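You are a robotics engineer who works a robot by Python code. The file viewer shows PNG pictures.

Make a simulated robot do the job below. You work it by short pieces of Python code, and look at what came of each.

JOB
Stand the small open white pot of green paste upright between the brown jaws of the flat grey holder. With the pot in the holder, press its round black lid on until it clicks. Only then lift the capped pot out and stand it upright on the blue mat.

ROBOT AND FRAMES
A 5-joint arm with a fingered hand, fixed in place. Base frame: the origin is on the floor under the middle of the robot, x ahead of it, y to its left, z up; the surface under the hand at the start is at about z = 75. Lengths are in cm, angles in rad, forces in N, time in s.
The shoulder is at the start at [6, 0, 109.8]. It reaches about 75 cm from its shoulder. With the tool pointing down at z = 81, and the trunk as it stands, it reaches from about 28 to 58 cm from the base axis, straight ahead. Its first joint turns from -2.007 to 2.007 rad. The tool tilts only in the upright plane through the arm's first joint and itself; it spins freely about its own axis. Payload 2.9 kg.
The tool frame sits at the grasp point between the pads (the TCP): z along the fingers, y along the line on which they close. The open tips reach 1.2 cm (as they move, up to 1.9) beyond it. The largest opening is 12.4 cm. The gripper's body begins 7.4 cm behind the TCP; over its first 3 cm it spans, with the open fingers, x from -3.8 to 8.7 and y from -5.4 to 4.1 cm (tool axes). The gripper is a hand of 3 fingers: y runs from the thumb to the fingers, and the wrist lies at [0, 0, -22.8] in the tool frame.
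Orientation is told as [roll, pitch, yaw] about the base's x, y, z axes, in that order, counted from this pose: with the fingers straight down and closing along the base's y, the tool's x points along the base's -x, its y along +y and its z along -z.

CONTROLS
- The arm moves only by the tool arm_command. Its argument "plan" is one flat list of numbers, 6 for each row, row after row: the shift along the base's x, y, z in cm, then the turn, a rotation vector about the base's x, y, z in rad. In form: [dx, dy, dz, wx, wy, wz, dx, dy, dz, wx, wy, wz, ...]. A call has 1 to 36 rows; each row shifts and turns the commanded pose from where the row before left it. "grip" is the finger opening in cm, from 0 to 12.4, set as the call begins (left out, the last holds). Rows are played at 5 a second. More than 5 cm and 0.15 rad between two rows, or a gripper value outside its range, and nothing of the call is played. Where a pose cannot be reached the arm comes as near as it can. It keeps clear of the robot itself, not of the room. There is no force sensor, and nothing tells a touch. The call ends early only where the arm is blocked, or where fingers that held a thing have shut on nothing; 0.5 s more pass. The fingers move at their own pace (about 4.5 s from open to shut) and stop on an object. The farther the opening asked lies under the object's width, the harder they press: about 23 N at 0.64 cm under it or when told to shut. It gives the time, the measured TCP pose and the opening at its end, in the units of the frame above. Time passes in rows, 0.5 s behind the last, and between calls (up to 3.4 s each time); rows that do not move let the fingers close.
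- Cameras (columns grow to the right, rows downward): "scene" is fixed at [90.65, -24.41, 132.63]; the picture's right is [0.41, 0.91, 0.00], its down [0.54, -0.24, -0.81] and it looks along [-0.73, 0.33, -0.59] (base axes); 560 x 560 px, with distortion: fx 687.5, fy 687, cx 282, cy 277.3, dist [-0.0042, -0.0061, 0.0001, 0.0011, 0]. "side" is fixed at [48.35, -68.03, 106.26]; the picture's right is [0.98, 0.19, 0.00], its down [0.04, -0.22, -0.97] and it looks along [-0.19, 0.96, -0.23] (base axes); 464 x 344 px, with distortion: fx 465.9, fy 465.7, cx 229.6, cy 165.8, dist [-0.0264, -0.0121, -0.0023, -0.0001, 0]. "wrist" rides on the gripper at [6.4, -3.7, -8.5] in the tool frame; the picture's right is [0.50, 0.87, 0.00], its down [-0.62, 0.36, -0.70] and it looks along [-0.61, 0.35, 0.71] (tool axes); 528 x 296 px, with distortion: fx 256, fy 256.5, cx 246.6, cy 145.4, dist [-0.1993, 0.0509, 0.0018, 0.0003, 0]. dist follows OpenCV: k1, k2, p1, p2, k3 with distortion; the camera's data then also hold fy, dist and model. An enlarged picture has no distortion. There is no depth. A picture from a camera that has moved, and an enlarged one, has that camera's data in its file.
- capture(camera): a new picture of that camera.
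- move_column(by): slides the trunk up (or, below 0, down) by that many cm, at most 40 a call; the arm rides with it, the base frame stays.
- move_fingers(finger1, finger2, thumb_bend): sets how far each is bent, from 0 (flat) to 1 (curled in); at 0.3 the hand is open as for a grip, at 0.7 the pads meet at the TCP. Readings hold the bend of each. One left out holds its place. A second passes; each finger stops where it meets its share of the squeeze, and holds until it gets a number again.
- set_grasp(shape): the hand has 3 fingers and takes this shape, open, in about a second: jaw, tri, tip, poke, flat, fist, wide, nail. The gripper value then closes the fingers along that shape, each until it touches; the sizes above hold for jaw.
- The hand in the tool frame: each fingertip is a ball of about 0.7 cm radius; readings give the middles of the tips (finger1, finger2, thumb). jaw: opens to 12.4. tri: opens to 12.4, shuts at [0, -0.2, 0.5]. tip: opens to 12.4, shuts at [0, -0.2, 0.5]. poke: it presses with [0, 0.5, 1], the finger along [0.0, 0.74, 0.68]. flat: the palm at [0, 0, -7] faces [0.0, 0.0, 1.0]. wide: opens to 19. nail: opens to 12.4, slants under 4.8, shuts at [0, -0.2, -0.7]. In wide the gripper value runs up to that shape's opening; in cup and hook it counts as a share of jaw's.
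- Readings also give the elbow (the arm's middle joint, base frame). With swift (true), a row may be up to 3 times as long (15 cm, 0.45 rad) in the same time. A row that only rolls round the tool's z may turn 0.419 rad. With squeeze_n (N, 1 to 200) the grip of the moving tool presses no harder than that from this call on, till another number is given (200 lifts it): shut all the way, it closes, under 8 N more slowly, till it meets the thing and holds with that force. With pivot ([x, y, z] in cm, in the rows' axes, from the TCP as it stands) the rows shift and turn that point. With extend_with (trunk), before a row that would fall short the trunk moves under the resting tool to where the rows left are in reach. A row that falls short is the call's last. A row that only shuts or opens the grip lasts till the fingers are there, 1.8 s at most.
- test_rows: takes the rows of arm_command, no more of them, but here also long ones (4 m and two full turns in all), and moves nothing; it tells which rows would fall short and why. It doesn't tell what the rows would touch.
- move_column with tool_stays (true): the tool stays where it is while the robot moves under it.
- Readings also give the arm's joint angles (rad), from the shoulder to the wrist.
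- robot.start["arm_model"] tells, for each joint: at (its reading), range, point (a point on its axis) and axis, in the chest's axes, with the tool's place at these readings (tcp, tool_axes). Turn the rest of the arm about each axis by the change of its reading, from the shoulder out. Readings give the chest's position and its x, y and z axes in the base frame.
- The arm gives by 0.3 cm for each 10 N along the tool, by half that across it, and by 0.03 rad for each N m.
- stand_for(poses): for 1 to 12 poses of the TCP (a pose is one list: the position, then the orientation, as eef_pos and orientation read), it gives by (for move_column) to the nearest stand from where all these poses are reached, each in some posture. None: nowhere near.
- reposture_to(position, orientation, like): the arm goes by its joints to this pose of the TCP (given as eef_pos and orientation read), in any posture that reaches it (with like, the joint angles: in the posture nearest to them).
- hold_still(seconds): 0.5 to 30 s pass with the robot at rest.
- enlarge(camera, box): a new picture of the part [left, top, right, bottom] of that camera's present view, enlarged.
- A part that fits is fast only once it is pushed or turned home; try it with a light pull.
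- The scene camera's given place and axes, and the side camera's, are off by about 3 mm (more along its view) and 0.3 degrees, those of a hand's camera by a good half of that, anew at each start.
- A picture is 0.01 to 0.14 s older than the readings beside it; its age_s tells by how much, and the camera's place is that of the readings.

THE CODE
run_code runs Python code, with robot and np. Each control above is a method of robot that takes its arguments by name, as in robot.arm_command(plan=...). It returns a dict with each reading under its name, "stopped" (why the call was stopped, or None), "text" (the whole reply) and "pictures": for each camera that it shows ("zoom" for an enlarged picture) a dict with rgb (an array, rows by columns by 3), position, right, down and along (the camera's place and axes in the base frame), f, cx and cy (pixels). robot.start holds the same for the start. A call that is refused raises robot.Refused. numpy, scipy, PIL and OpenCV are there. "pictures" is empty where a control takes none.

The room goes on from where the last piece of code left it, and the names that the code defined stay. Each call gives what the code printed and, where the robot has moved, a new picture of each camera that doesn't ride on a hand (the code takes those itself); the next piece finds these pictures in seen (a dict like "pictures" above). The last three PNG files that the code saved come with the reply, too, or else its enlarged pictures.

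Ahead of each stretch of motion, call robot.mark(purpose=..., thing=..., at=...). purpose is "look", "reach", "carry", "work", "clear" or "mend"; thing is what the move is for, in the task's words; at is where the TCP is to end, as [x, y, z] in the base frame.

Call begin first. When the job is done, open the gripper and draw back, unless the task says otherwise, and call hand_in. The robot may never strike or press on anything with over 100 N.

Request:
begin()

```text
The code runs in /workdir/runs/start0.
t: 0.0
eef_pos: [33.11, 19.49, 95.94]
orientation: [-0.002, 0.0, 0.0]
gripper_width: 12.39
shape: jaw
bend: [0.3, 0.3, 0.3]
fingertips: [[5.87, 3.45, 0.55], [-5.8, 3.4, 0.56], [-0.01, -6.84, 0.53]]
joint angles: [-0.62, 0.482, 0.0, 1.979, 0.0, 0.681, -0.951]
elbow: [19.66, 9.79, 134.37]
trunk travel left (down, up): [-63.9, 35.1]
chest position: [0.04, 0.38, 109.83]
chest axes: [[1.0, 0.0004, -0.0003], [-0.0004, 1.0, -0.0019], [0.0003, 0.0019, 1.0]]
at 0 s; pictures: scene, side
```

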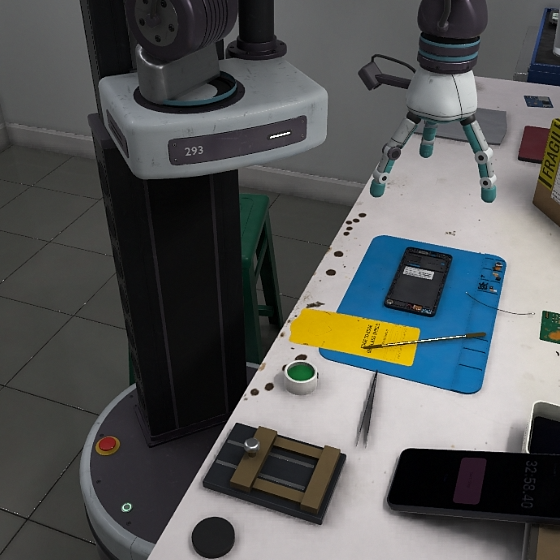

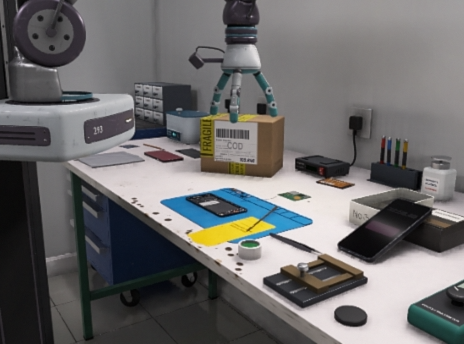

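```python
from PIL import Image
import cv2
print({k:v for k,v in robot.start.items() if k not in('pictures',)})
for c,p in robot.start['pictures'].items():
    print(c,{k:v for k,v in p.items() if k!='rgb'})
Z={}
def zoom(name,cam,box):
    r=robot.enlarge(camera=cam,box=box)
    p=r['pictures']['zoom']; Z[name]=p
    Image.fromarray(p['rgb']).save(name+'.png')
    print(name,p['rgb'].shape,{k:v for k,v in p.items() if k!='rgb'})
    return p
zoom('s_pot','scene',[255,330,350,425])
zoom('s_hold','scene',[195,395,355,555])
zoom('s_lid','scene',[168,467,261,560])
```

```text
{'stopped': None, 'text': 't: 0.0\neef_pos: [33.11, 19.49, 95.94]\norientation: [-0.002, 0.0, 0.0]\ngripper_width: 12.39\nshape: jaw\nbend: [0.3, 0.3, 0.3]\nfingertips: [[5.87, 3.45, 0.55], [-5.8, 3.4, 0.56], [-0.01, -6.84, 0.53]]\njoint angles: [-0.62, 0.482, 0.0, 1.979, 0.0, 0.681, -0.951]\nelbow: [19.66, 9.79, 134.37]\ntrunk travel left (down, up): [-63.9, 35.1]\nchest position: [0.04, 0.38, 109.83]\nchest axes: [[1.0, 0.0004, -0.0003], [-0.0004, 1.0, -0.0019], [0.0003, 0.0019, 1.0]]', 't': 0.0, 'eef_pos': [33.11, 19.49, 95.94], 'orientation': [-0.002, 0.0, 0.0], 'gripper_width': 12.39, 'shape': 'jaw', 'bend': [0.3, 0.3, 0.3], 'fingertips': [[5.87, 3.45, 0.55], [-5.8, 3.4, 0.56], [-0.01, -6.84, 0.53]], 'joint angles': [-0.62, 0.482, 0.0, 1.979, 0.0, 0.681, -0.951], 'elbow': [19.66, 9.79, 134.37], 'trunk travel left (down, up)': [-63.9, 35.1], 'chest position': [0.04, 0.38, 109.83], 'chest axes': [[1.0, 0.0004, -0.0003], [-0.0004, 1.0, -0.0019], [0.0003, 0.0019, 1.0]], 'arm_model': {'at': [-0.62012, 0.48136, 0.0, 1.9792, 0.0, 0.6805, -0.9512], 'range': [[-1.95477, 1.95477], [-0.31416, 2.70526], [0.0, 0.0], [0.03491, 2.56563], [0.0, 0.0], [-2.00713, 2.00713], [-3.00197, 3.00197]], 'point': [[5.97, -0.19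, -9.99], [5.97, -0.21, 0.01], [9.29, 2.15, 7.83], [19.41, 9.34, 24.55], [25.2, 13.49, 21.01], [33.09, 19.14, 9.07], [33.09, 19.15, 2.07]], 'axis': [[0.0003, 0.0019, -1.0], [-0.5811, 0.8138, 0.0014], [0.0, 0.0, 0.0], [-0.5811, 0.8138, 0.0014], [0.0, 0.0, 0.0], [-0.5811, 0.8138, 0.0014], [0.0007, 0.0022, -1.0]], 'slides': [False, False, False, False, False, False, False], 'tcp': [33.11, 19.19, -13.74], 'tool_axes': [[-1.0, -0.0005, -0.0007], [-0.0005, 1.0, 0.0022], [0.0007, 0.0022, -1.0]]}}
scene {'position': array([ 90.65, -24.41, 132.63]), 'right': array([0.4135, 0.9105, 0.    ]), 'down': array([ 0.5394, -0.245 , -0.8056]), 'along': array([-0.7335,  0.3331, -0.5924]), 'f': 687.5, 'cx': 282.0, 'cy': 277.3, 'fy': 687.0, 'dist': array([-0.0042, -0.0061,  0.0001,  0.0011,  0.    ]), 'model': 'radial', 'age_s': 0.052}
wrist {'position': array([ 26.77,  15.86, 104.42]), 'right': array([-0.501 ,  0.8654, -0.0017]), 'down': array([0.6173, 0.3587, 0.7002]), 'along': array([ 0.6065,  0.3498, -0.714 ]), 'f': 256.0, 'cx': 246.6, 'cy': 145.4, 'fy': 256.5, 'dist': array([-0.1993,  0.0509,  0.0018,  0.0003,  0.    ]), 'model': 'radial', 'age_s': 0.047}
side {'position': array([ 48.35, -68.03, 106.26]), 'right': array([0.981 , 0.1941, 0.    ]), 'down': array([ 0.0441, -0.2231, -0.9738]), 'along': array([-0.189 ,  0.9553, -0.2274]), 'f': 465.9, 'cx': 229.6, 'cy': 165.8, 'fy': 465.7, 'dist': array([-0.0264, -0.0121, -0.0023, -0.0001,  0.    ]), 'model': 'radial', 'age_s': 0.056}
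s_pot (560, 560, 3) {'position': array([ 90.65, -24.41, 132.63]), 'right': array([0.4135, 0.9105, 0.    ]), 'down': array([ 0.5394, -0.245 , -0.8056]), 'along': array([-0.7335,  0.3331, -0.5924]), 'f': 4048.9, 'cx': 159.5, 'cy': -310.7, 'age_s': 0.052}
s_hold (560, 560, 3) {'position': array([ 90.65, -24.41, 132.63]), 'right': array([0.4135, 0.9105, 0.    ]), 'down': array([ 0.5394, -0.245 , -0.8056]), 'along': array([-0.7335,  0.3331, -0.5924]), 'f': 2399.8, 'cx': 304.7, 'cy': -411.2, 'age_s': 0.052}
s_lid (560, 560, 3) {'position': array([ 90.65, -24.41, 132.63]), 'right': array([0.4135, 0.9105, 0.    ]), 'down': array([ 0.5394, -0.245 , -0.8056]), 'along': array([-0.7335,  0.3331, -0.5924]), 'f': 4126.5, 'cx': 686.0, 'cy': -1140.1, 'age_s': 0.052}
at 0 s; pictures: s_pot.png, s_hold.png, s_lid.png
```

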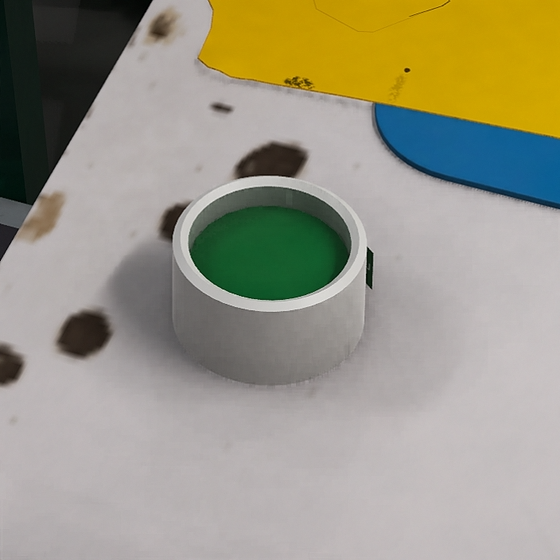

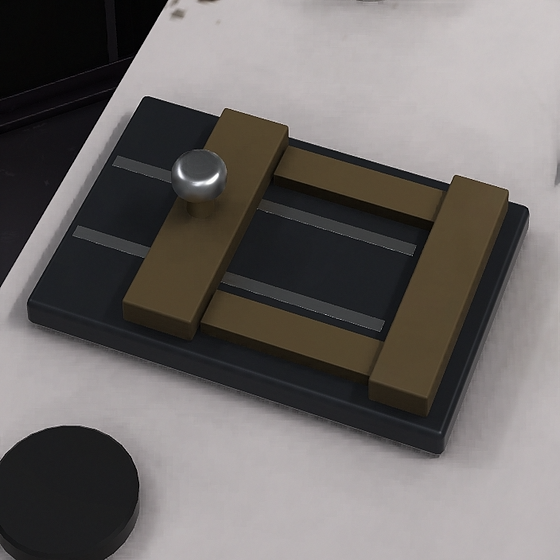

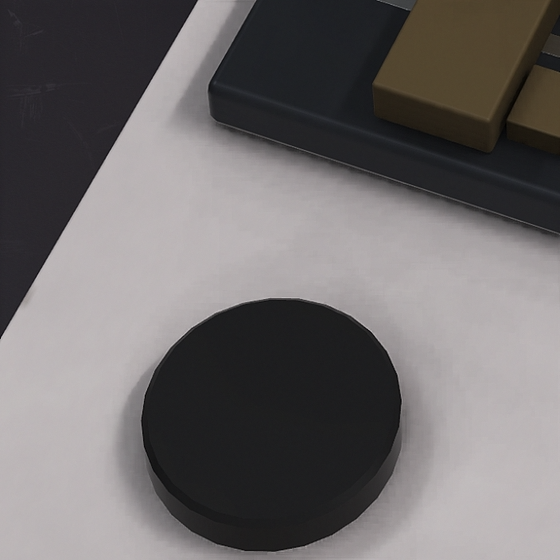

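```python
zoom('d_pot','side',[220,225,280,270])
zoom('d_hold','side',[258,240,378,330])
zoom('d_lid','side',[320,293,380,338])
```

```text
d_pot (348, 464, 3) {'position': array([ 48.35, -68.03, 106.26]), 'right': array([0.981 , 0.1941, 0.    ]), 'down': array([ 0.0441, -0.2231, -0.9738]), 'along': array([-0.189 ,  0.9553, -0.2274]), 'f': 3574.2, 'cx': 74.8, 'cy': -454.8, 'age_s': 0.056}
d_hold (348, 464, 3) {'position': array([ 48.35, -68.03, 106.26]), 'right': array([0.981 , 0.1941, 0.    ]), 'down': array([ 0.0441, -0.2231, -0.9738]), 'along': array([-0.189 ,  0.9553, -0.2274]), 'f': 1770.6, 'cx': -106.4, 'cy': -282.7, 'age_s': 0.056}
d_lid (348, 464, 3) {'position': array([ 48.35, -68.03, 106.26]), 'right': array([0.981 , 0.1941, 0.    ]), 'down': array([ 0.0441, -0.2231, -0.9738]), 'along': array([-0.189 ,  0.9553, -0.2274]), 'f': 3515.1, 'cx': -683.2, 'cy': -965.4, 'age_s': 0.056}
at 0 s; pictures: d_pot.png, d_hold.png, d_lid.png
```

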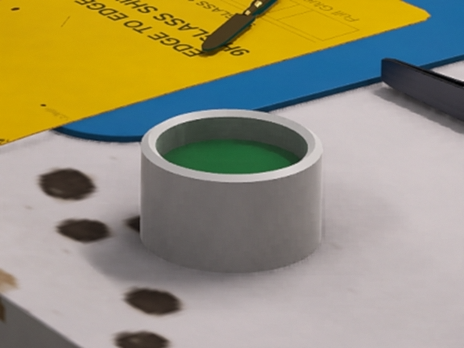

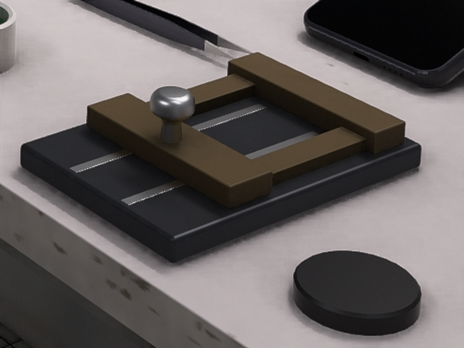

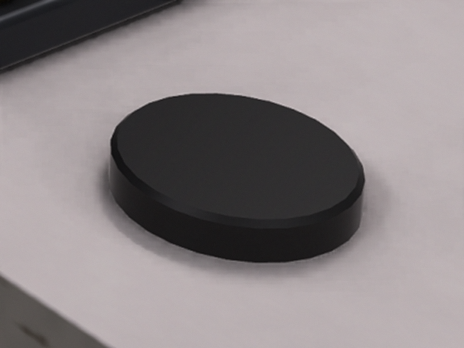

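```python
zoom('s_mat','scene',[280,200,520,440])
zoom('s_hand','scene',[340,40,520,220])
w=robot.capture(camera='wrist')['pictures']['wrist']
Image.fromarray(w['rgb']).resize((1056,592),Image.LANCZOS).save('w0.png')
```

```text
s_mat (560, 560, 3) {'position': array([ 90.65, -24.41, 132.63]), 'right': array([0.4135, 0.9105, 0.    ]), 'down': array([ 0.5394, -0.245 , -0.8056]), 'along': array([-0.7335,  0.3331, -0.5924]), 'f': 1602.6, 'cx': 5.0, 'cy': 180.2, 'age_s': 0.052}
s_hand (560, 560, 3) {'position': array([ 90.65, -24.41, 132.63]), 'right': array([0.4135, 0.9105, 0.    ]), 'down': array([ 0.5394, -0.245 , -0.8056]), 'along': array([-0.7335,  0.3331, -0.5924]), 'f': 2134.8, 'cx': -179.6, 'cy': 737.8, 'age_s': 0.052}
at 0 s; pictures: s_mat.png, s_hand.png, w0.png
```

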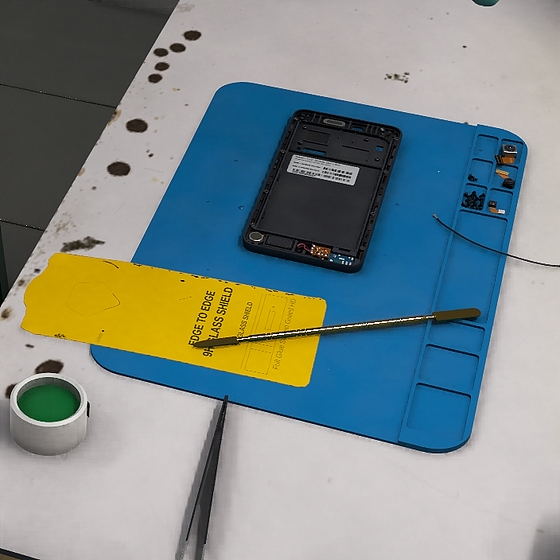

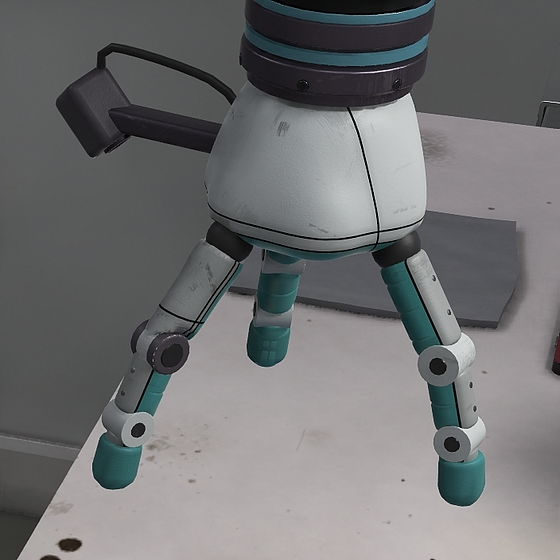

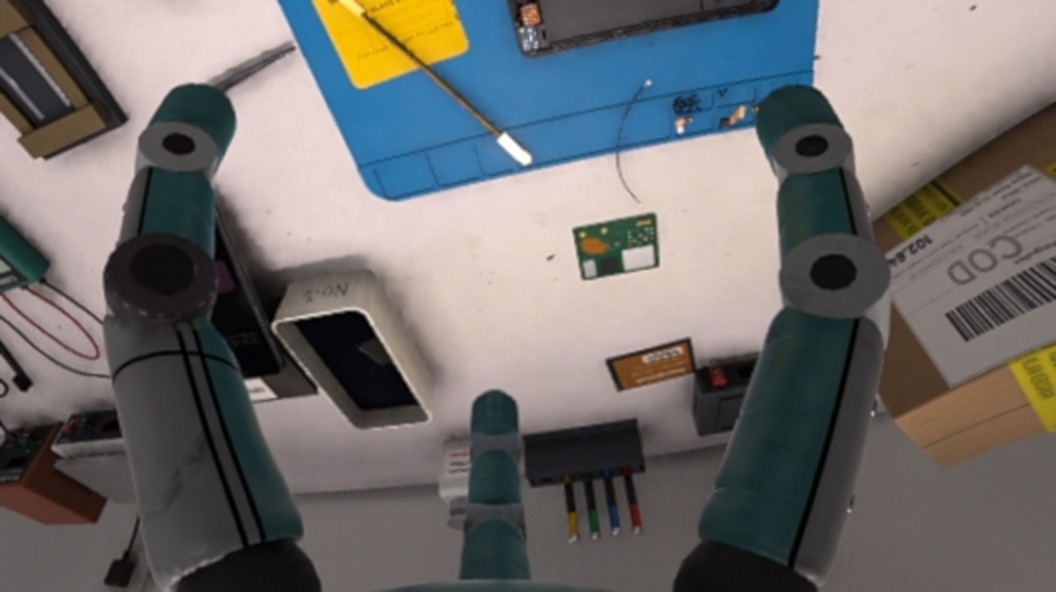

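```python
from scipy.optimize import least_squares
def ray(p,u,v):
    if 'dist' in p:
        K=np.array([[p['f'],0,p['cx']],[0,p.get('fy',p['f']),p['cy']],[0,0,1]])
        x,y=cv2.undistortPointsIter(np.array([[[u,v]]],float),K,np.array(p['dist'],float),None,None,(3,100,1e-9))[0,0]
    else:
        x=(u-p['cx'])/p['f']; y=(v-p['cy'])/p['f']
    d=p['along']+x*p['right']+y*p['down']
    return np.array(p['position'],float),d/np.linalg.norm(d)
def proj(p,X):
    X=np.atleast_2d(np.array(X,float))-p['position']
    x=X@p['right']/(X@p['along']); y=X@p['down']/(X@p['along'])
    if 'dist' in p:
        k1,k2,p1,p2,k3=p['dist']; r2=x*x+y*y
        s=1+k1*r2+k2*r2**2+k3*r2**3
        x,y=x*s+2*p1*x*y+p2*(r2+2*x*x), y*s+p1*(r2+2*y*y)+2*p2*x*y
    return np.c_[p['cx']+p['f']*x,p['cy']+p.get('fy',p['f'])*y]
def onz(p,u,v,z):
    o,d=ray(p,u,v); return o+d*(z-o[2])/d[2]
def tri(*obs):
    A=np.zeros((3,3));b=np.zeros(3);R=[]
    for p,u,v in obs:
        o,d=ray(p,u,v);M=np.eye(3)-np.outer(d,d);A+=M;b+=M@o;R.append((o,M))
    X=np.linalg.solve(A,b)
    return X.round(2),[round(float(np.linalg.norm(M@(X-o))),2) for o,M in R]
np.set_printoptions(precision=2,suppress=True)
print('pot top',tri((Z['s_pot'],269.5,243.5),(Z['d_pot'],231.5,145.5)))
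print('lid top',tri((Z['s_lid'],272,408),(Z['d_lid'],237,157)))
S=Z['s_hold'];D=Z['d_hold']
pts={'knob':((199,172),(172,101)),
'jawA far-left top':((225,108),(87,106)),
'jawA far-right top':((289,126),(130,93)),
'jawA near-left top':((123,302),(226,190)),
'jawA near-right top':((192,323),(272,174)),
'jawB far-left':((455,175),(228,60)),
'jawB far-right':((509,190),(259,52)),
'jawB near-left':((370,382),(376,131)),
'jawB near-right':((430,399),(406,121)),
'base near-left top':((27,303),(171,238)),
'base near-left bot':((29,322),(172,261)),
'base far-left top':((146,96),(21,144)),
'base near-right top':((443,435),(421,142)),
'base near-right bot':((441,455),(420,163)),
}
for k,(a,b) in pts.items(): print(k,tri((S,*a),(D,*b)))
print('spot',tri((Z['s_pot'],84,333),(Z['d_pot'],153,301)),tri((Z['s_pot'],272,160),(Z['d_pot'],66,185)))
```

```text
pot top (array([38.2 ,  1.76, 76.44]), [0.45, 0.45])
lid top (array([ 53.38, -14.58,  75.15]), [0.44, 0.44])
knob (array([47.03, -7.99, 77.86]), [0.41, 0.41])
jawA far-left top (array([43.81, -5.86, 76.34]), [0.44, 0.44])
jawA far-right top (array([45.32, -4.37, 76.35]), [0.41, 0.41])
jawA near-left top (array([ 49.11, -11.22,  76.2 ]), [0.46, 0.46])
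jawA near-right top (array([50.65, -9.73, 76.23]), [0.42, 0.42])
jawB far-left (array([49.03, -0.6 , 76.34]), [0.47, 0.47])
jawB far-right (array([50.22,  0.59, 76.31]), [0.42, 0.42])
jawB near-left (array([54.47, -6.01, 76.38]), [0.49, 0.49])
jawB near-right (array([55.62, -4.74, 76.31]), [0.46, 0.46])
base near-left top (array([ 47.39, -13.55,  75.45]), [0.5, 0.5])
base near-left bot (array([ 47.45, -13.57,  74.62]), [0.49, 0.49])
base far-left top (array([41.54, -7.62, 75.41]), [0.45, 0.45])
base near-right top (array([56.24, -4.63, 75.45]), [0.48, 0.48])
base near-right bot (array([56.27, -4.67, 74.61]), [0.49, 0.49])
spot (array([37.15, -1.82, 74.46]), [0.44, 0.44]) (array([34.18,  3.79, 74.41]), [0.38, 0.38])
at 0 s; pictures: none, as the robot has not moved
```

```python
from scipy.spatial.transform import Rotation as Rot
R0=np.diag([-1.,1,-1])
def toolR(o): return Rot.from_euler('xyz',o).as_matrix()@R0
def tips(r): return np.array(r['eef_pos'])+np.array(r['fingertips'])@toolR(r['orientation']).T
T0=tips(robot.start);print(T0)
zoom('d_hand','side',[195,65,295,140])
zoom('s_hand2','scene',[365,90,505,230])
def over(p,name,P,rad=0.7,scale=2):
    im=cv2.resize(p['rgb'],None,fx=scale,fy=scale,interpolation=cv2.INTER_CUBIC)
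    for X in P:
        uv=(proj(p,X)[0]+0.5)*scale-0.5
        rr=rad*p['f']/((X-p['position'])@p['along'])*scale
        cv2.circle(im,tuple(int(round(a*16)) for a in uv),int(rr*16),(255,0,0),1,cv2.LINE_AA,4)
    Image.fromarray(im).save(name)
over(Z['d_hand'],'d_hand.png',T0);over(Z['s_hand2'],'s_hand2.png',T0);over(w,'w0.png',T0)
```

```text
[[27.24 22.94 95.38]
 [38.91 22.89 95.37]
 [33.12 12.65 95.42]]
d_hand (348, 464, 3) {'position': array([ 48.35, -68.03, 106.26]), 'right': array([0.98, 0.19, 0.  ]), 'down': array([ 0.04, -0.22, -0.97]), 'along': array([-0.19,  0.96, -0.23]), 'f': 2158.3, 'cx': 160.5, 'cy': 467.3, 'age_s': 0.056}
s_hand2 (560, 560, 3) {'position': array([ 90.65, -24.41, 132.63]), 'right': array([0.41, 0.91, 0.  ]), 'down': array([ 0.54, -0.24, -0.81]), 'along': array([-0.73,  0.33, -0.59]), 'f': 2746.2, 'cx': -331.1, 'cy': 748.8, 'age_s': 0.052}
at 0 s; pictures: d_hand.png, s_hand2.png, w0.png
```

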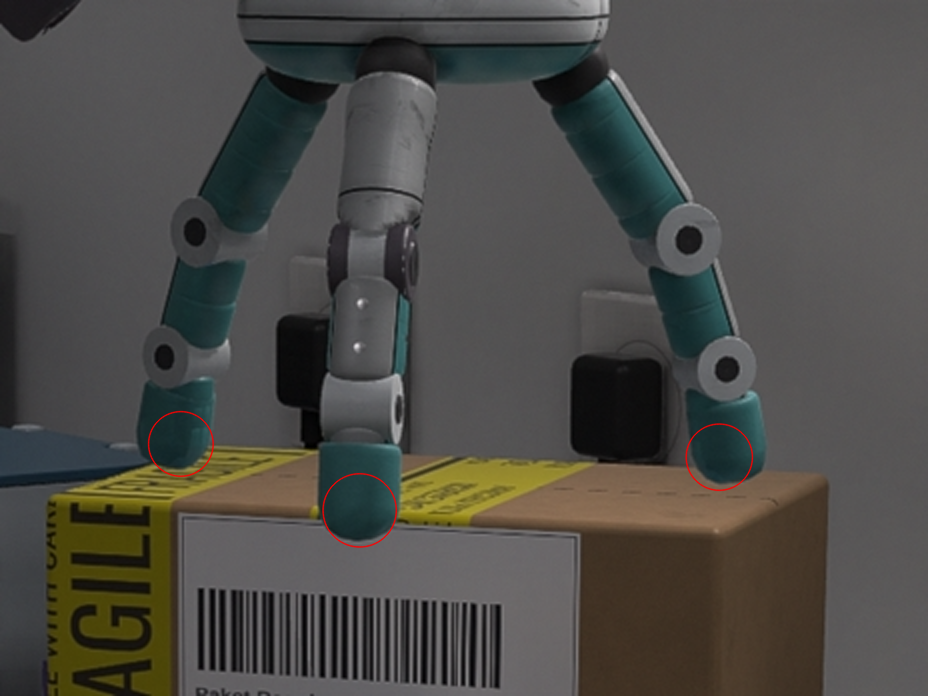

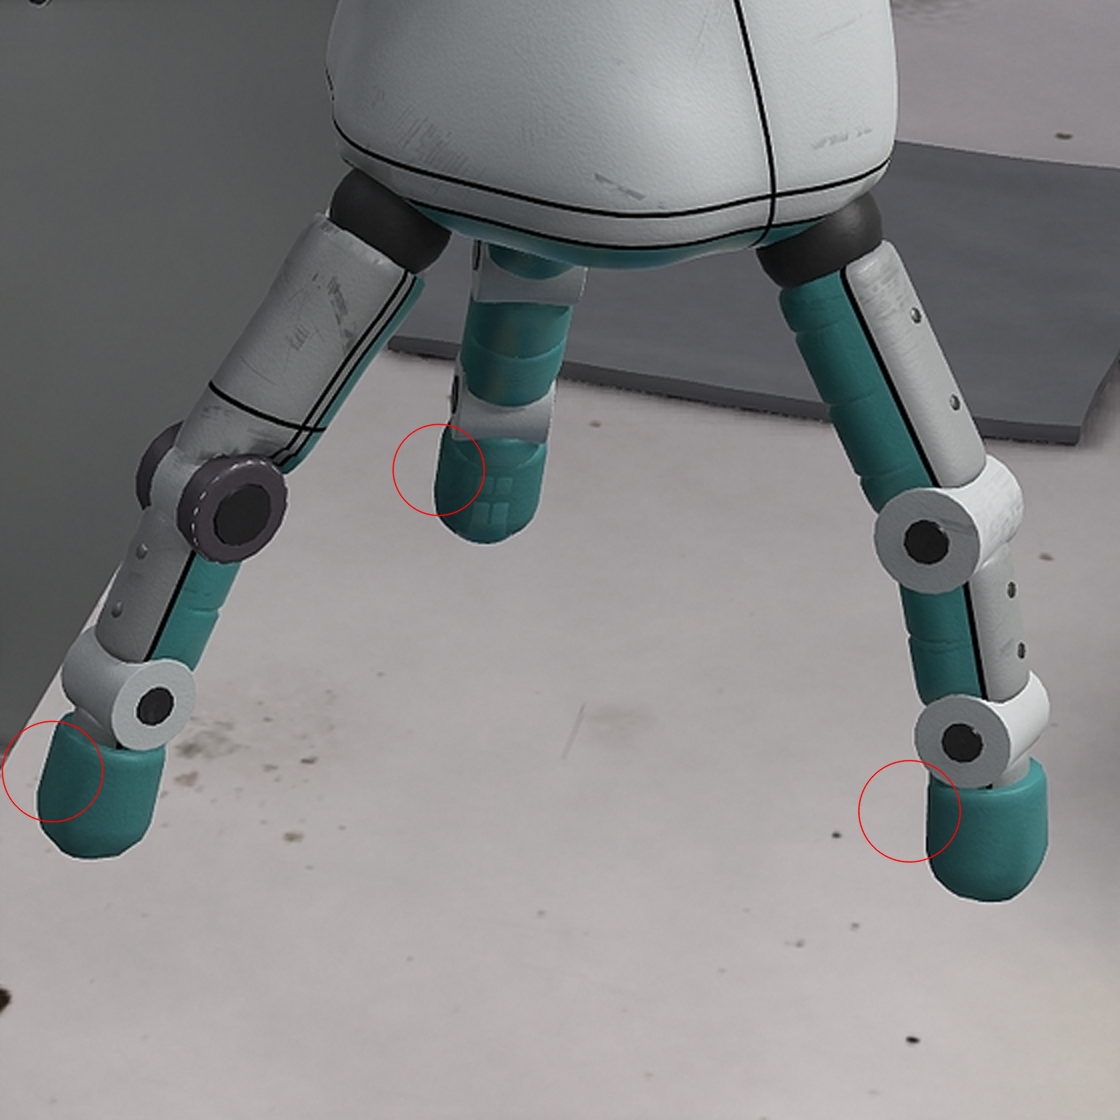

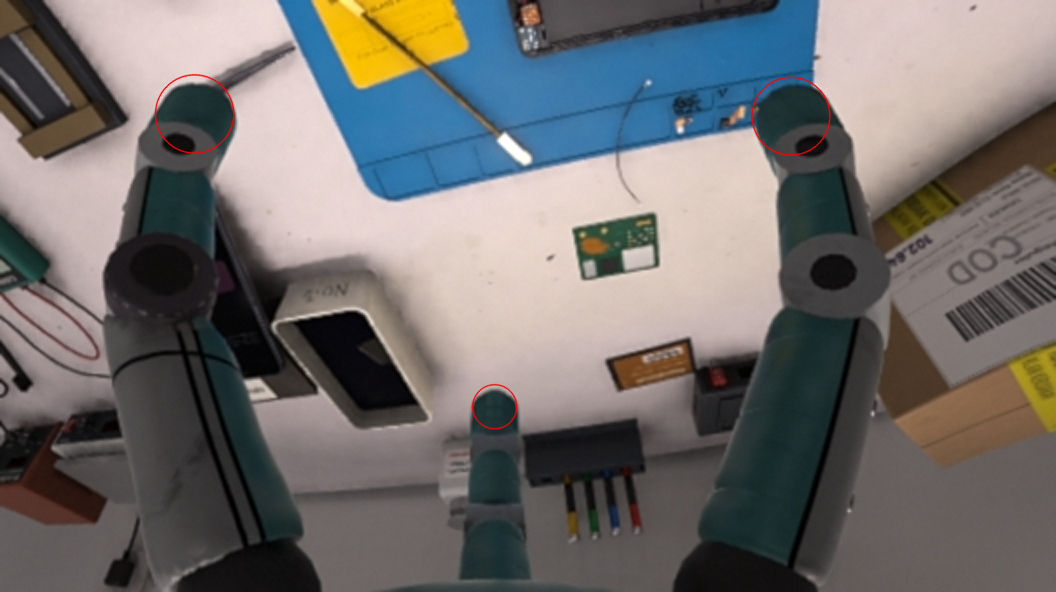

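```python
def zoom(name,cam,box,scale=1,gamma=1):
    r=robot.enlarge(camera=cam,box=[int(b) for b in box])
    p=r['pictures']['zoom']; p['cam']=cam; Z[name]=p
    im=p['rgb']
    if gamma!=1: im=(255*(im/255.)**gamma).astype(np.uint8)
    if scale!=1: im=cv2.resize(im,None,fx=scale,fy=scale,interpolation=cv2.INTER_CUBIC)
    Image.fromarray(im).save(name+'.png')
    return p
for k,p in Z.items(): p['cam']='scene' if k[0]=='s' else 'side'
zoom('w_a','wrist',[0,0,176,99],2)
zoom('w_b','wrist',[170,0,430,146],2)
zoom('d_mat','side',[150,160,330,295],2)
for k in ['w_a','w_b']: print({a:b for a,b in Z[k].items() if a!='rgb'},Z[k]['rgb'].shape)
```

```text
{'position': array([ 26.77,  15.86, 104.42]), 'right': array([-0.5 ,  0.87, -0.  ]), 'down': array([0.62, 0.36, 0.7 ]), 'along': array([ 0.61,  0.35, -0.71]), 'f': 563.1, 'cx': 682.0, 'cy': 400.4, 'age_s': 0.047, 'cam': 'wrist'} (296, 528, 3)
{'position': array([ 26.77,  15.86, 104.42]), 'right': array([-0.5 ,  0.87, -0.  ]), 'down': array([0.62, 0.36, 0.7 ]), 'along': array([ 0.61,  0.35, -0.71]), 'f': 431.4, 'cx': 149.0, 'cy': 295.2, 'age_s': 0.047, 'cam': 'wrist'} (296, 528, 3)
at 0 s; pictures: w_a.png, w_b.png, d_mat.png
```

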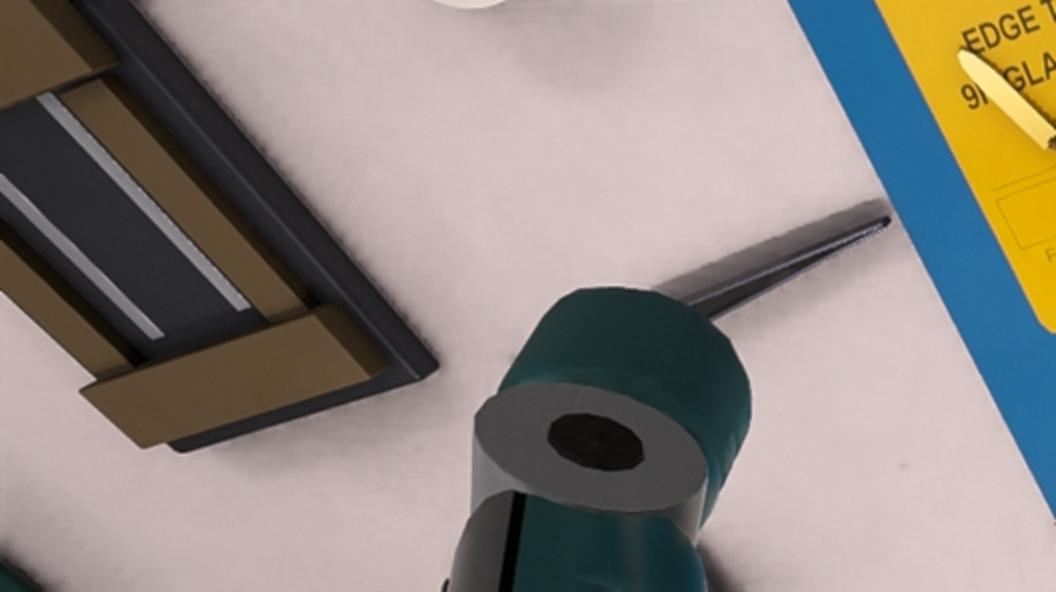

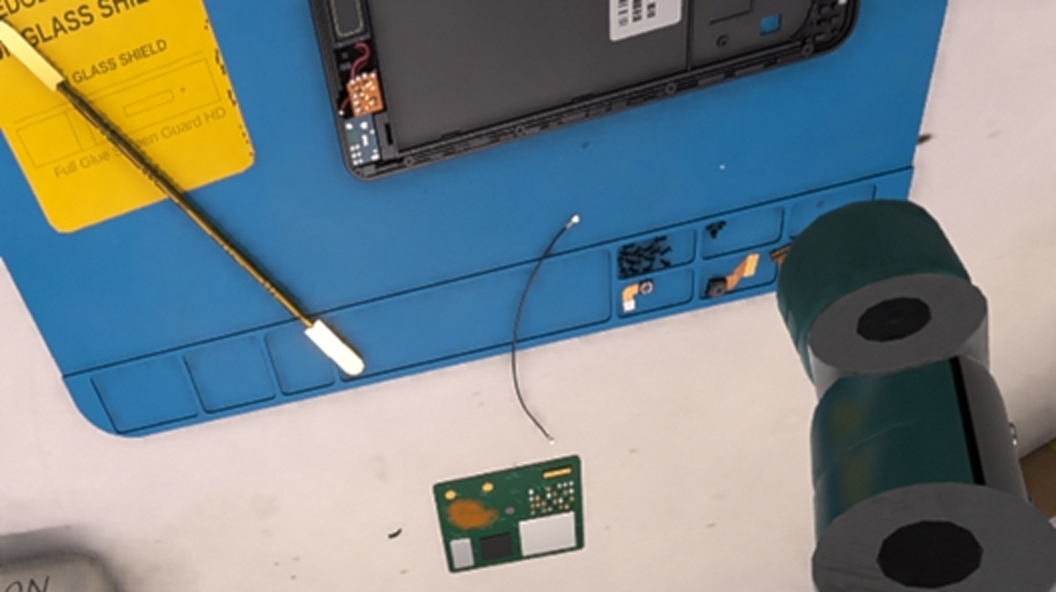

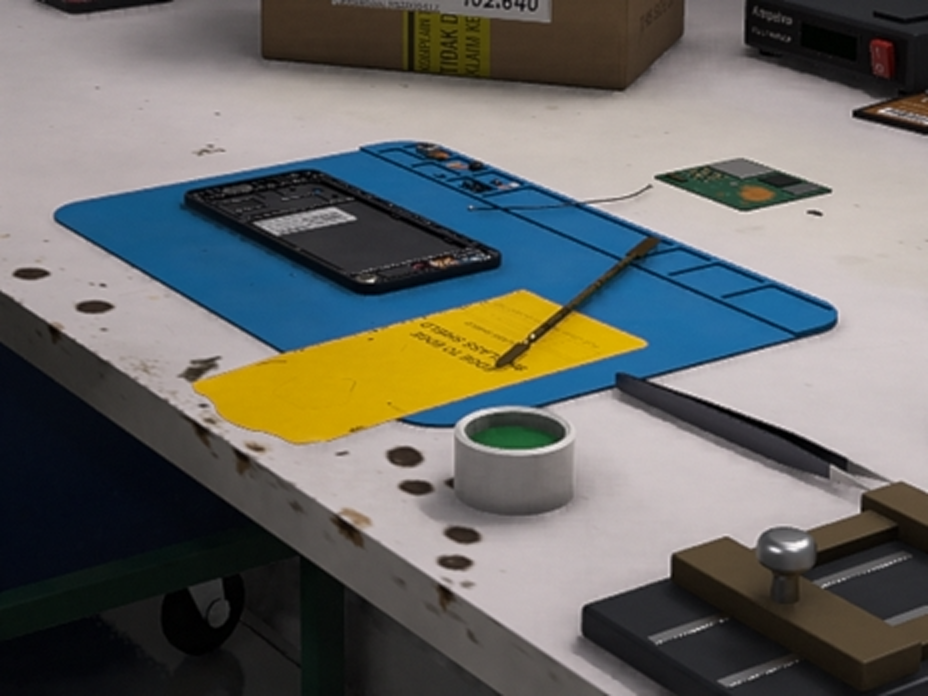

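```python
w['cam']='wrist';Z['w0']=w
def h(u,v,s=2): return ((u+.5)/s-.5,(v+.5)/s-.5)
OBS={}  # name -> list of (img,u,v,sigma px)
def add(n,img,uv,s=2.): OBS.setdefault(n,[]).append((img,uv[0],uv[1],s))
for k,(a,b) in pts.items():
    if k=='knob': continue
    add(k,'s_hold',a,2);add(k,'d_hold',b,2)
add('pot','s_pot',(269.5,243.5));add('pot','d_pot',(231.5,145.5))
add('spot1','s_pot',(84,333));add('spot1','d_pot',(153,301))
add('jawB far-left','w_a',h(310,311));add('jawB far-right','w_a',h(372,378));add('jawB near-left','w_a',h(79,390));add('jawB near-right','w_a',h(141,449))
add('st1','s_hold',(415,250));add('st1','w_a',h(244,308))
add('st2','s_hold',(382,326));add('st2','w_a',h(157,337))
add('st3','s_hold',(114,161));add('st3','d_hold',(73,170))
add('st4','s_hold',(75,231));add('st4','d_hold',(125,203))
add('cab1','s_mat',(435,216),1.5);add('cab1','w_b',h(575,218),1.5);add('cab1','d_mat',h(471,207),1.5)
add('spudA','s_mat',(190,347));add('spudA','w_a',h(960,51));add('spudA','d_mat',h(497,366))
add('spudB','s_mat',(481,313));add('spudB','w_b',h(360,373));add('spudB','d_mat',h(657,238))
add('cab2','w_b',h(551,440),1.5);add('cab2','d_mat',h(653,186),1.5)
add('mark','w_b',h(395,533),1.5);add('mark','d_mat',h(815,213),1.5)
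add('wd','w_b',h(722,167),1.5);add('wd','s_mat',(437,175),1.5)
# finger joint discs
add('th_d_out','s_hand2',h(154,706));add('th_d_out','d_hand',h(400,409))
add('th_p_out','s_hand2',h(242,512));add('th_p_out','d_hand',h(414,258))
add('f2_d','s_hand2',h(962,743));add('f2_d','d_hand',h(728,370))
add('f2_p','s_hand2',h(926,542));add('f2_p','d_hand',h(688,240))
add('f1_d','w_b',h(893,319));add('f1_d','d_hand',h(164,357))
add('f1_p','w_b',h(930,553));add('f1_p','d_hand',h(194,232))
add('th_d_in','w_a',h(596,441)); 
KN=[] # known points: (X,img,u,v,sigma)
for X,a,b,c in zip(T0,[(489,497),(986,850),(96,806)],[(178,437),(722,451),(359,505)],[(793,120),(495,412),(193,118)]):
    KN+= [(X,'s_hand2',*h(*a),5),(X,'d_hand',*h(*b),3),(X,'w0',*h(*c),3)]
CAMS=['scene','side','wrist']
def corr(p,C):
    c=C[p['cam']];B=np.c_[p['right'],p['down'],p['along']]
    q=dict(p);q['position']=p['position']+B@c[:3]
    B2=B@Rot.from_rotvec(c[3:]).as_matrix()
    q['right'],q['down'],q['along']=B2.T
    return q
def bundle(extra=None):
    names=[n for n in OBS if len(OBS[n])>1]
    X0=np.array([tri(*[(Z[i],u,v) for i,u,v,s in OBS[n]])[0] for n in names])
    def un(x): return {c:x[6*i:6*i+6] for i,c in enumerate(CAMS)},dict(zip(names,x[18:].reshape(-1,3)))
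    def res(x):
        C,P=un(x);r=[]
        used={i for n in names for i,_,_,_ in OBS[n]}|{k[1] for k in KN}
        Q={k:corr(Z[k],C) for k in used}
        for n in names:
            for i,u,v,s in OBS[n]: r+=list((proj(Q[i],P[n])[0]-[u,v])/s)
        for X,i,u,v,s in KN: r+=list((proj(Q[i],X)[0]-[u,v])/s)
        for c in CAMS:
            k=.55 if c=='wrist' else 1
            r+=list(C[c]/(k*np.array([.3,.3,.5,.0052,.0052,.0052])))
        if extra: r+=list(extra(P,Q))
        return np.array(r)
    s=least_squares(res,np.r_[np.zeros(18),X0.ravel()],loss='soft_l1',x_scale='jac')
    C,P=un(s.x);print('rms',np.sqrt(np.mean(s.fun**2)),np.abs(s.fun).max())
    for c in C: print(c,C[c][:3],np.degrees(C[c][3:]))
    return C,P
def ex(P,Q):
    zs=np.array([P[k][2] for k in P if k.startswith('jaw')]); r=list((zs-zs.mean())/.05)
    r.append((P['spot1'][2]-P['mark'][2])/.03)
    zs=np.array([P[k][2] for k in P if k.startswith('st')]); r+=list((zs-zs.mean())/.03)
    c=np.array(robot.start['eef_pos'])
    for g in (['th_d_out','f2_d','f1_d'],['th_p_out','f2_p','f1_p']):
        rr=np.array([np.linalg.norm((P[k]-c)[:2]) for k in g]); r+=list((rr-rr.mean())/.06)
    return r
C,P=bundle(ex)
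for k,v in P.items(): print(k,v)
```

```text
rms 0.402189293861955 2.40128799776018
scene [-0.26 -0.17  1.2 ] [ 0.35 -0.16 -0.02]
side [ 0.01 -0.04  0.18] [-0.09 -0.    0.05]
wrist [ 0.01 -0.12 -0.12] [ 0.03 -0.03 -0.12]
jawA far-left top [43.49 -6.13 76.77]
jawA far-right top [44.97 -4.67 76.77]
jawA near-left top [ 48.77 -11.46  76.72]
jawA near-right top [50.28 -9.98 76.74]
jawB far-left [48.64 -1.   76.78]
jawB far-right [49.82  0.2  76.76]
jawB near-left [54.01 -6.29 76.76]
jawB near-right [55.17 -5.1  76.77]
base near-left top [ 47.04 -13.72  75.87]
base near-left bot [ 47.09 -13.73  75.05]
base far-left top [41.25 -7.86 75.85]
base near-right top [55.78 -4.98 75.92]
base near-right bot [55.8  -5.02 75.08]
pot [37.96  1.35 76.91]
spot1 [36.91 -2.16 74.94]
st1 [50.01 -2.95 75.94]
st2 [51.98 -4.94 75.94]
st3 [43.34 -9.7  75.94]
st4 [ 45.33 -11.66  75.94]
cab1 [31.78 29.36 75.18]
spudA [35.91 10.76 75.25]
spudB [40.11 26.21 75.37]
cab2 [39.03 34.78 74.94]
mark [46.31 32.12 74.94]
wd [28.19 32.33 74.92]
th_d_out [33.85 12.94 97.23]
th_p_out [33.97 13.92 99.96]
f2_d [39.1  22.25 97.16]
f2_p [38.29 21.73 99.85]
f1_d [27.13 22.21 97.19]
f1_p [27.91 21.66 99.88]
at 0 s; pictures: none, as the robot has not moved
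```

```python
def Q(n): return corr(Z[n],C)
print('lid',tri((Q('s_lid'),272,405),(Q('d_lid'),237,156)))
def circ(c,r,z,n=90):
    a=np.linspace(0,2*np.pi,n);return np.c_[c[0]+r*np.cos(a),c[1]+r*np.sin(a),np.full(n,z)]
def draw(n,curves,scale=2,gamma=1):
    p=Q(n);im=(255*(p['rgb']/255.)**gamma).astype(np.uint8);im=cv2.resize(im,None,fx=scale,fy=scale,interpolation=cv2.INTER_CUBIC)
    for cv in curves:
        uv=(proj(p,cv)+.5)*scale-.5
        for a in uv: cv2.circle(im,(int(a[0]*16),int(a[1]*16)),14,(255,0,0),-1,cv2.LINE_AA,4)
    return im
def save(name,*ims):
    H=max(i.shape[0] for i in ims)
    Image.fromarray(np.hstack([np.pad(i,((0,H-i.shape[0]),(0,0),(0,0))) for i in ims])).save(name+'.png')
for n,X,wpx in [('s_pot',P['pot'],194),('d_pot',P['pot'],182),('s_lid',[52.9,-14.8,75.7],260),('d_lid',[52.9,-14.8,75.7],254)]:
    p=Q(n);print(n,wpx/p['f']*((X-p['position'])@p['along']))
pc=P['pot'][:2]
cv=[circ(pc,1.85,76.85),circ(pc,1.85,74.97),circ(pc,1.55,76.92)]
save('a',draw('s_pot',cv)[250:850,250:850],draw('d_pot',cv)[100:650,200:750])
lc=tri((Q('s_lid'),272,405),(Q('d_lid'),237,156))[0]
cv=[circ(lc,2.0,75.65),circ(lc,2.0,75.02),circ(lc,1.9,75.75)]
save('b',draw('s_lid',cv,gamma=.5)[520:1120,250:850],draw('d_lid',cv,gamma=.5)[100:650,180:780])
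def ortho(n,x0,x1,y0,y1,z,ppc=25):
    p=Q(n);xs=np.arange(x0,x1,1/ppc);ys=np.arange(y1,y0,-1/ppc);XX,YY=np.meshgrid(xs,ys)
    uv=proj(p,np.c_[XX.ravel(),YY.ravel(),np.full(XX.size,z)]).astype(np.float32)
    im=cv2.remap(p['rgb'],uv[:,0].reshape(XX.shape),uv[:,1].reshape(XX.shape),cv2.INTER_CUBIC)
    st=5 if x1-x0>20 else 1
    for x in range(int(np.ceil(x0/st))*st,int(x1),st):
        cv2.line(im,(int((x-x0)*ppc),0),(int((x-x0)*ppc),im.shape[0]),(255,80,80),1);cv2.putText(im,str(x),(int((x-x0)*ppc)+2,14),0,.5,(255,0,0),1)
    for y in range(int(np.ceil(y0/st))*st,int(y1),st):
        cv2.line(im,(0,int((y1-y)*ppc)),(im.shape[1],int((y1-y)*ppc)),(255,80,80),1);cv2.putText(im,str(y),(2,int((y1-y)*ppc)-2),0,.5,(255,0,0),1)
    return im
Z['s0']=dict(robot.start['pictures']['scene'],cam='scene')
save('c',ortho('s0',14,66,-20,42,75.1,17))
```

```text
lid (array([ 52.93, -14.74,  75.61]), [0.05, 0.05])
s_pot 3.7834958808444292
d_pot 3.8064285042532537
s_lid 3.987871562430735
d_lid 4.103220784926548
at 0 s; pictures: a.png, b.png, c.png
```

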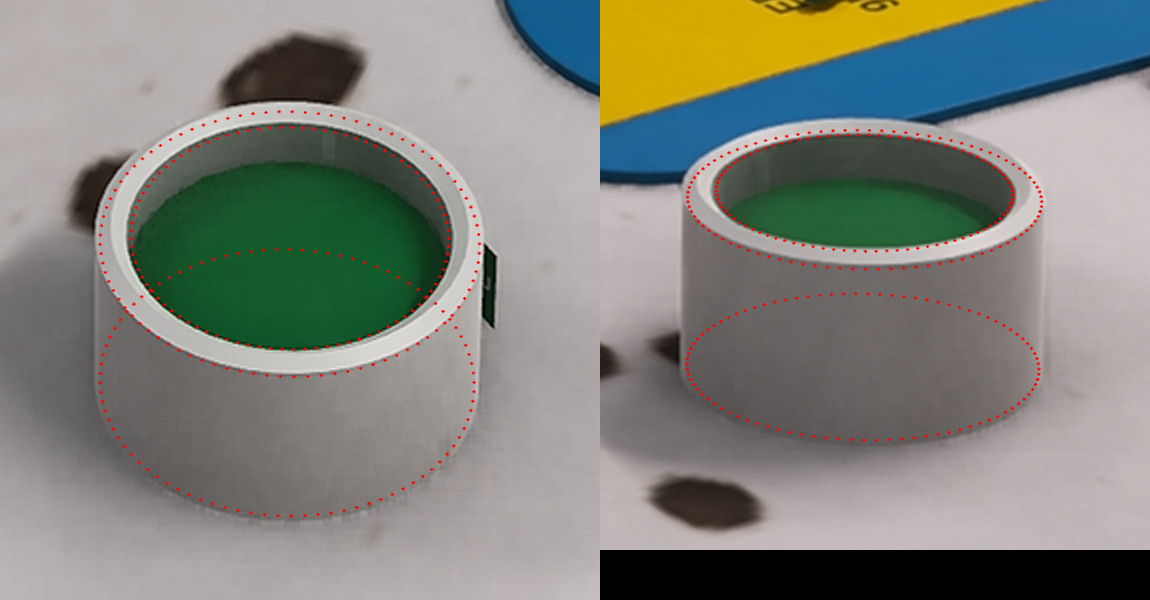

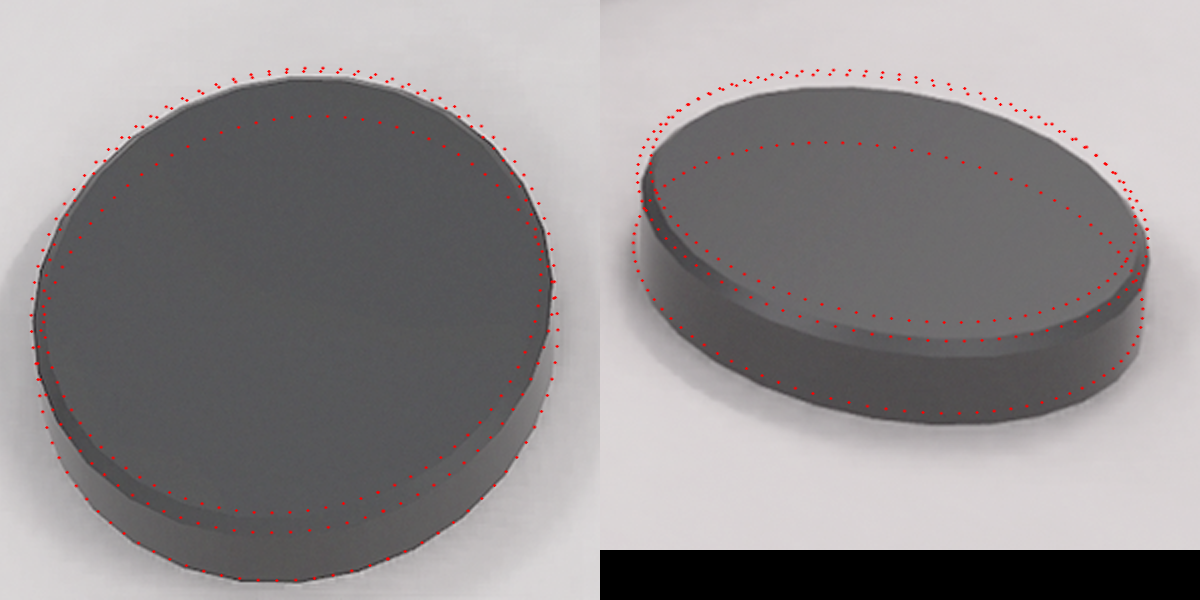

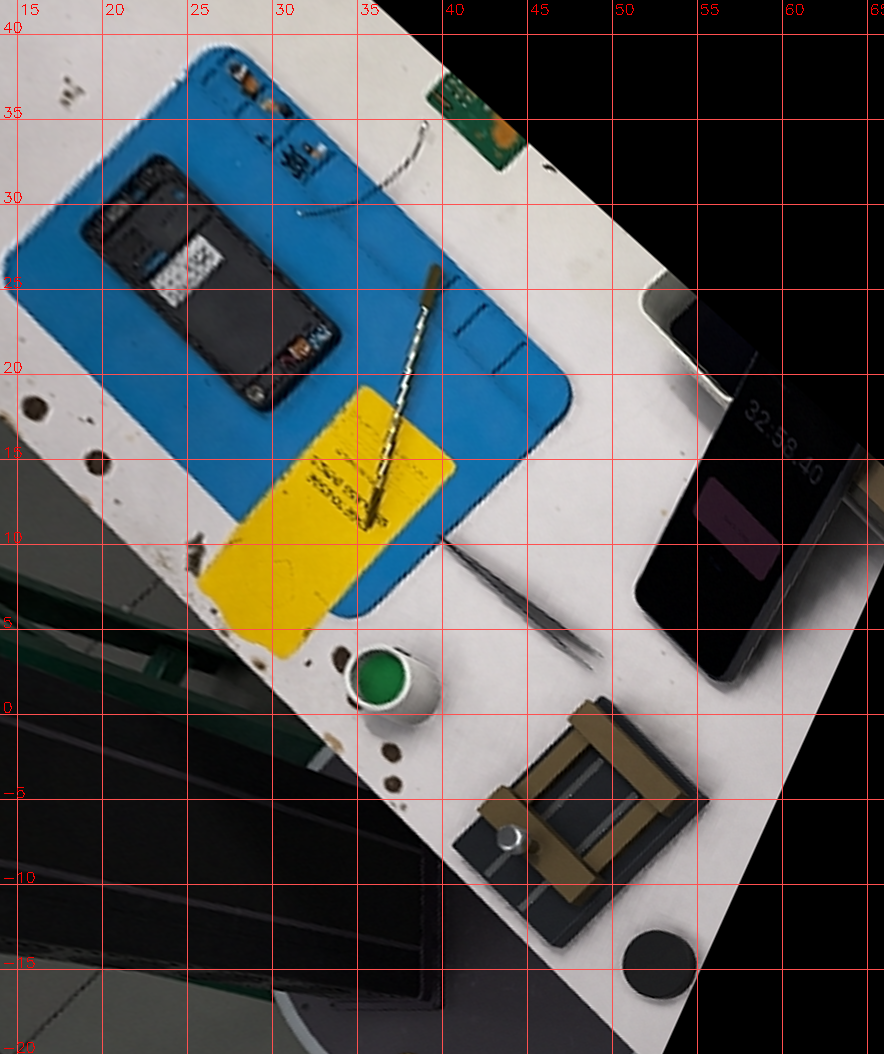

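```python
from scipy.special import comb
st={'r':robot.start}
def show(r):
    st['r']=r
    print('t',r['t'],'pos',r['eef_pos'],'ori',r['orientation'],'w',r['gripper_width'],'stopped',r['stopped'])
    print(' bend',r['bend'],'tips',r['fingertips'],'chest z',r['chest position'][2])
    return r
def bez(ctrl,n,rot=(0,0,0)):
    ctrl=np.array(ctrl,float);m=len(ctrl)-1
    t=np.linspace(0,1,400);B=sum(comb(m,i)*(t**i*(1-t)**(m-i))[:,None]*ctrl[i] for i in range(m+1))
    L=np.r_[0,np.cumsum(np.linalg.norm(np.diff(B,axis=0),axis=1))]
    s=(1-np.cos(np.pi*np.linspace(0,1,n+1)))/2
    Pp=np.c_[[np.interp(s*L[-1],L,B[:,k]) for k in range(3)]].T
    return np.c_[np.diff(Pp,axis=0),np.outer(np.diff(s),rot)]
def play(rows,**k): return show(robot.arm_command(plan=[float(x) for x in np.ravel(rows)],**k))
p0=np.array(robot.start['eef_pos']);tg=np.array([37.96,1.35,80.5])
rows=bez([p0,[37.96,1.35,89],tg],14,(0.002,0,0.26))
print(robot.test_rows(plan=[float(x) for x in rows.ravel()])['text'])
print(robot.stand_for(poses=[[37.96,1.35,77.5,0,0,.26],[49.5,-5.5,78.5,0,0,.26],[52.9,-14.7,76.5,0,0,.26],[52.9,-14.7,84,0,0,.26],[27,15.6,78,0,0,.26],[27,15.6,90,0,0,.26]])['text'])
robot.mark(purpose='reach',thing='white pot of green paste',at=[37.96,1.35,77.7])
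r=play(rows,grip=5.6)
zoom('w1','wrist',[116,20,396,177],2);zoom('s1','scene',[235,280,375,420],2);zoom('d1','side',[200,190,300,265],2)
```

```text
every row is in reach
fingertips at the last pose, as now bent (base frame): [[31.4, 3.1, 80.1], [42.8, 6.1, 80.1], [39.8, -5.4, 80.0]]
by: -10.0
t 3.8 pos [38.08, 1.37, 80.66] ori [0.001, 0.001, 0.259] w 5.64 stopped None
 bend [0.52, 0.52, 0.52] tips [[2.98, 1.67, 0.52], [-3.0, 1.72, 0.52], [0.07, -3.5, 0.49]] chest z 109.67
at 4 s; pictures: scene, side, w1.png, s1.png, d1.png
```

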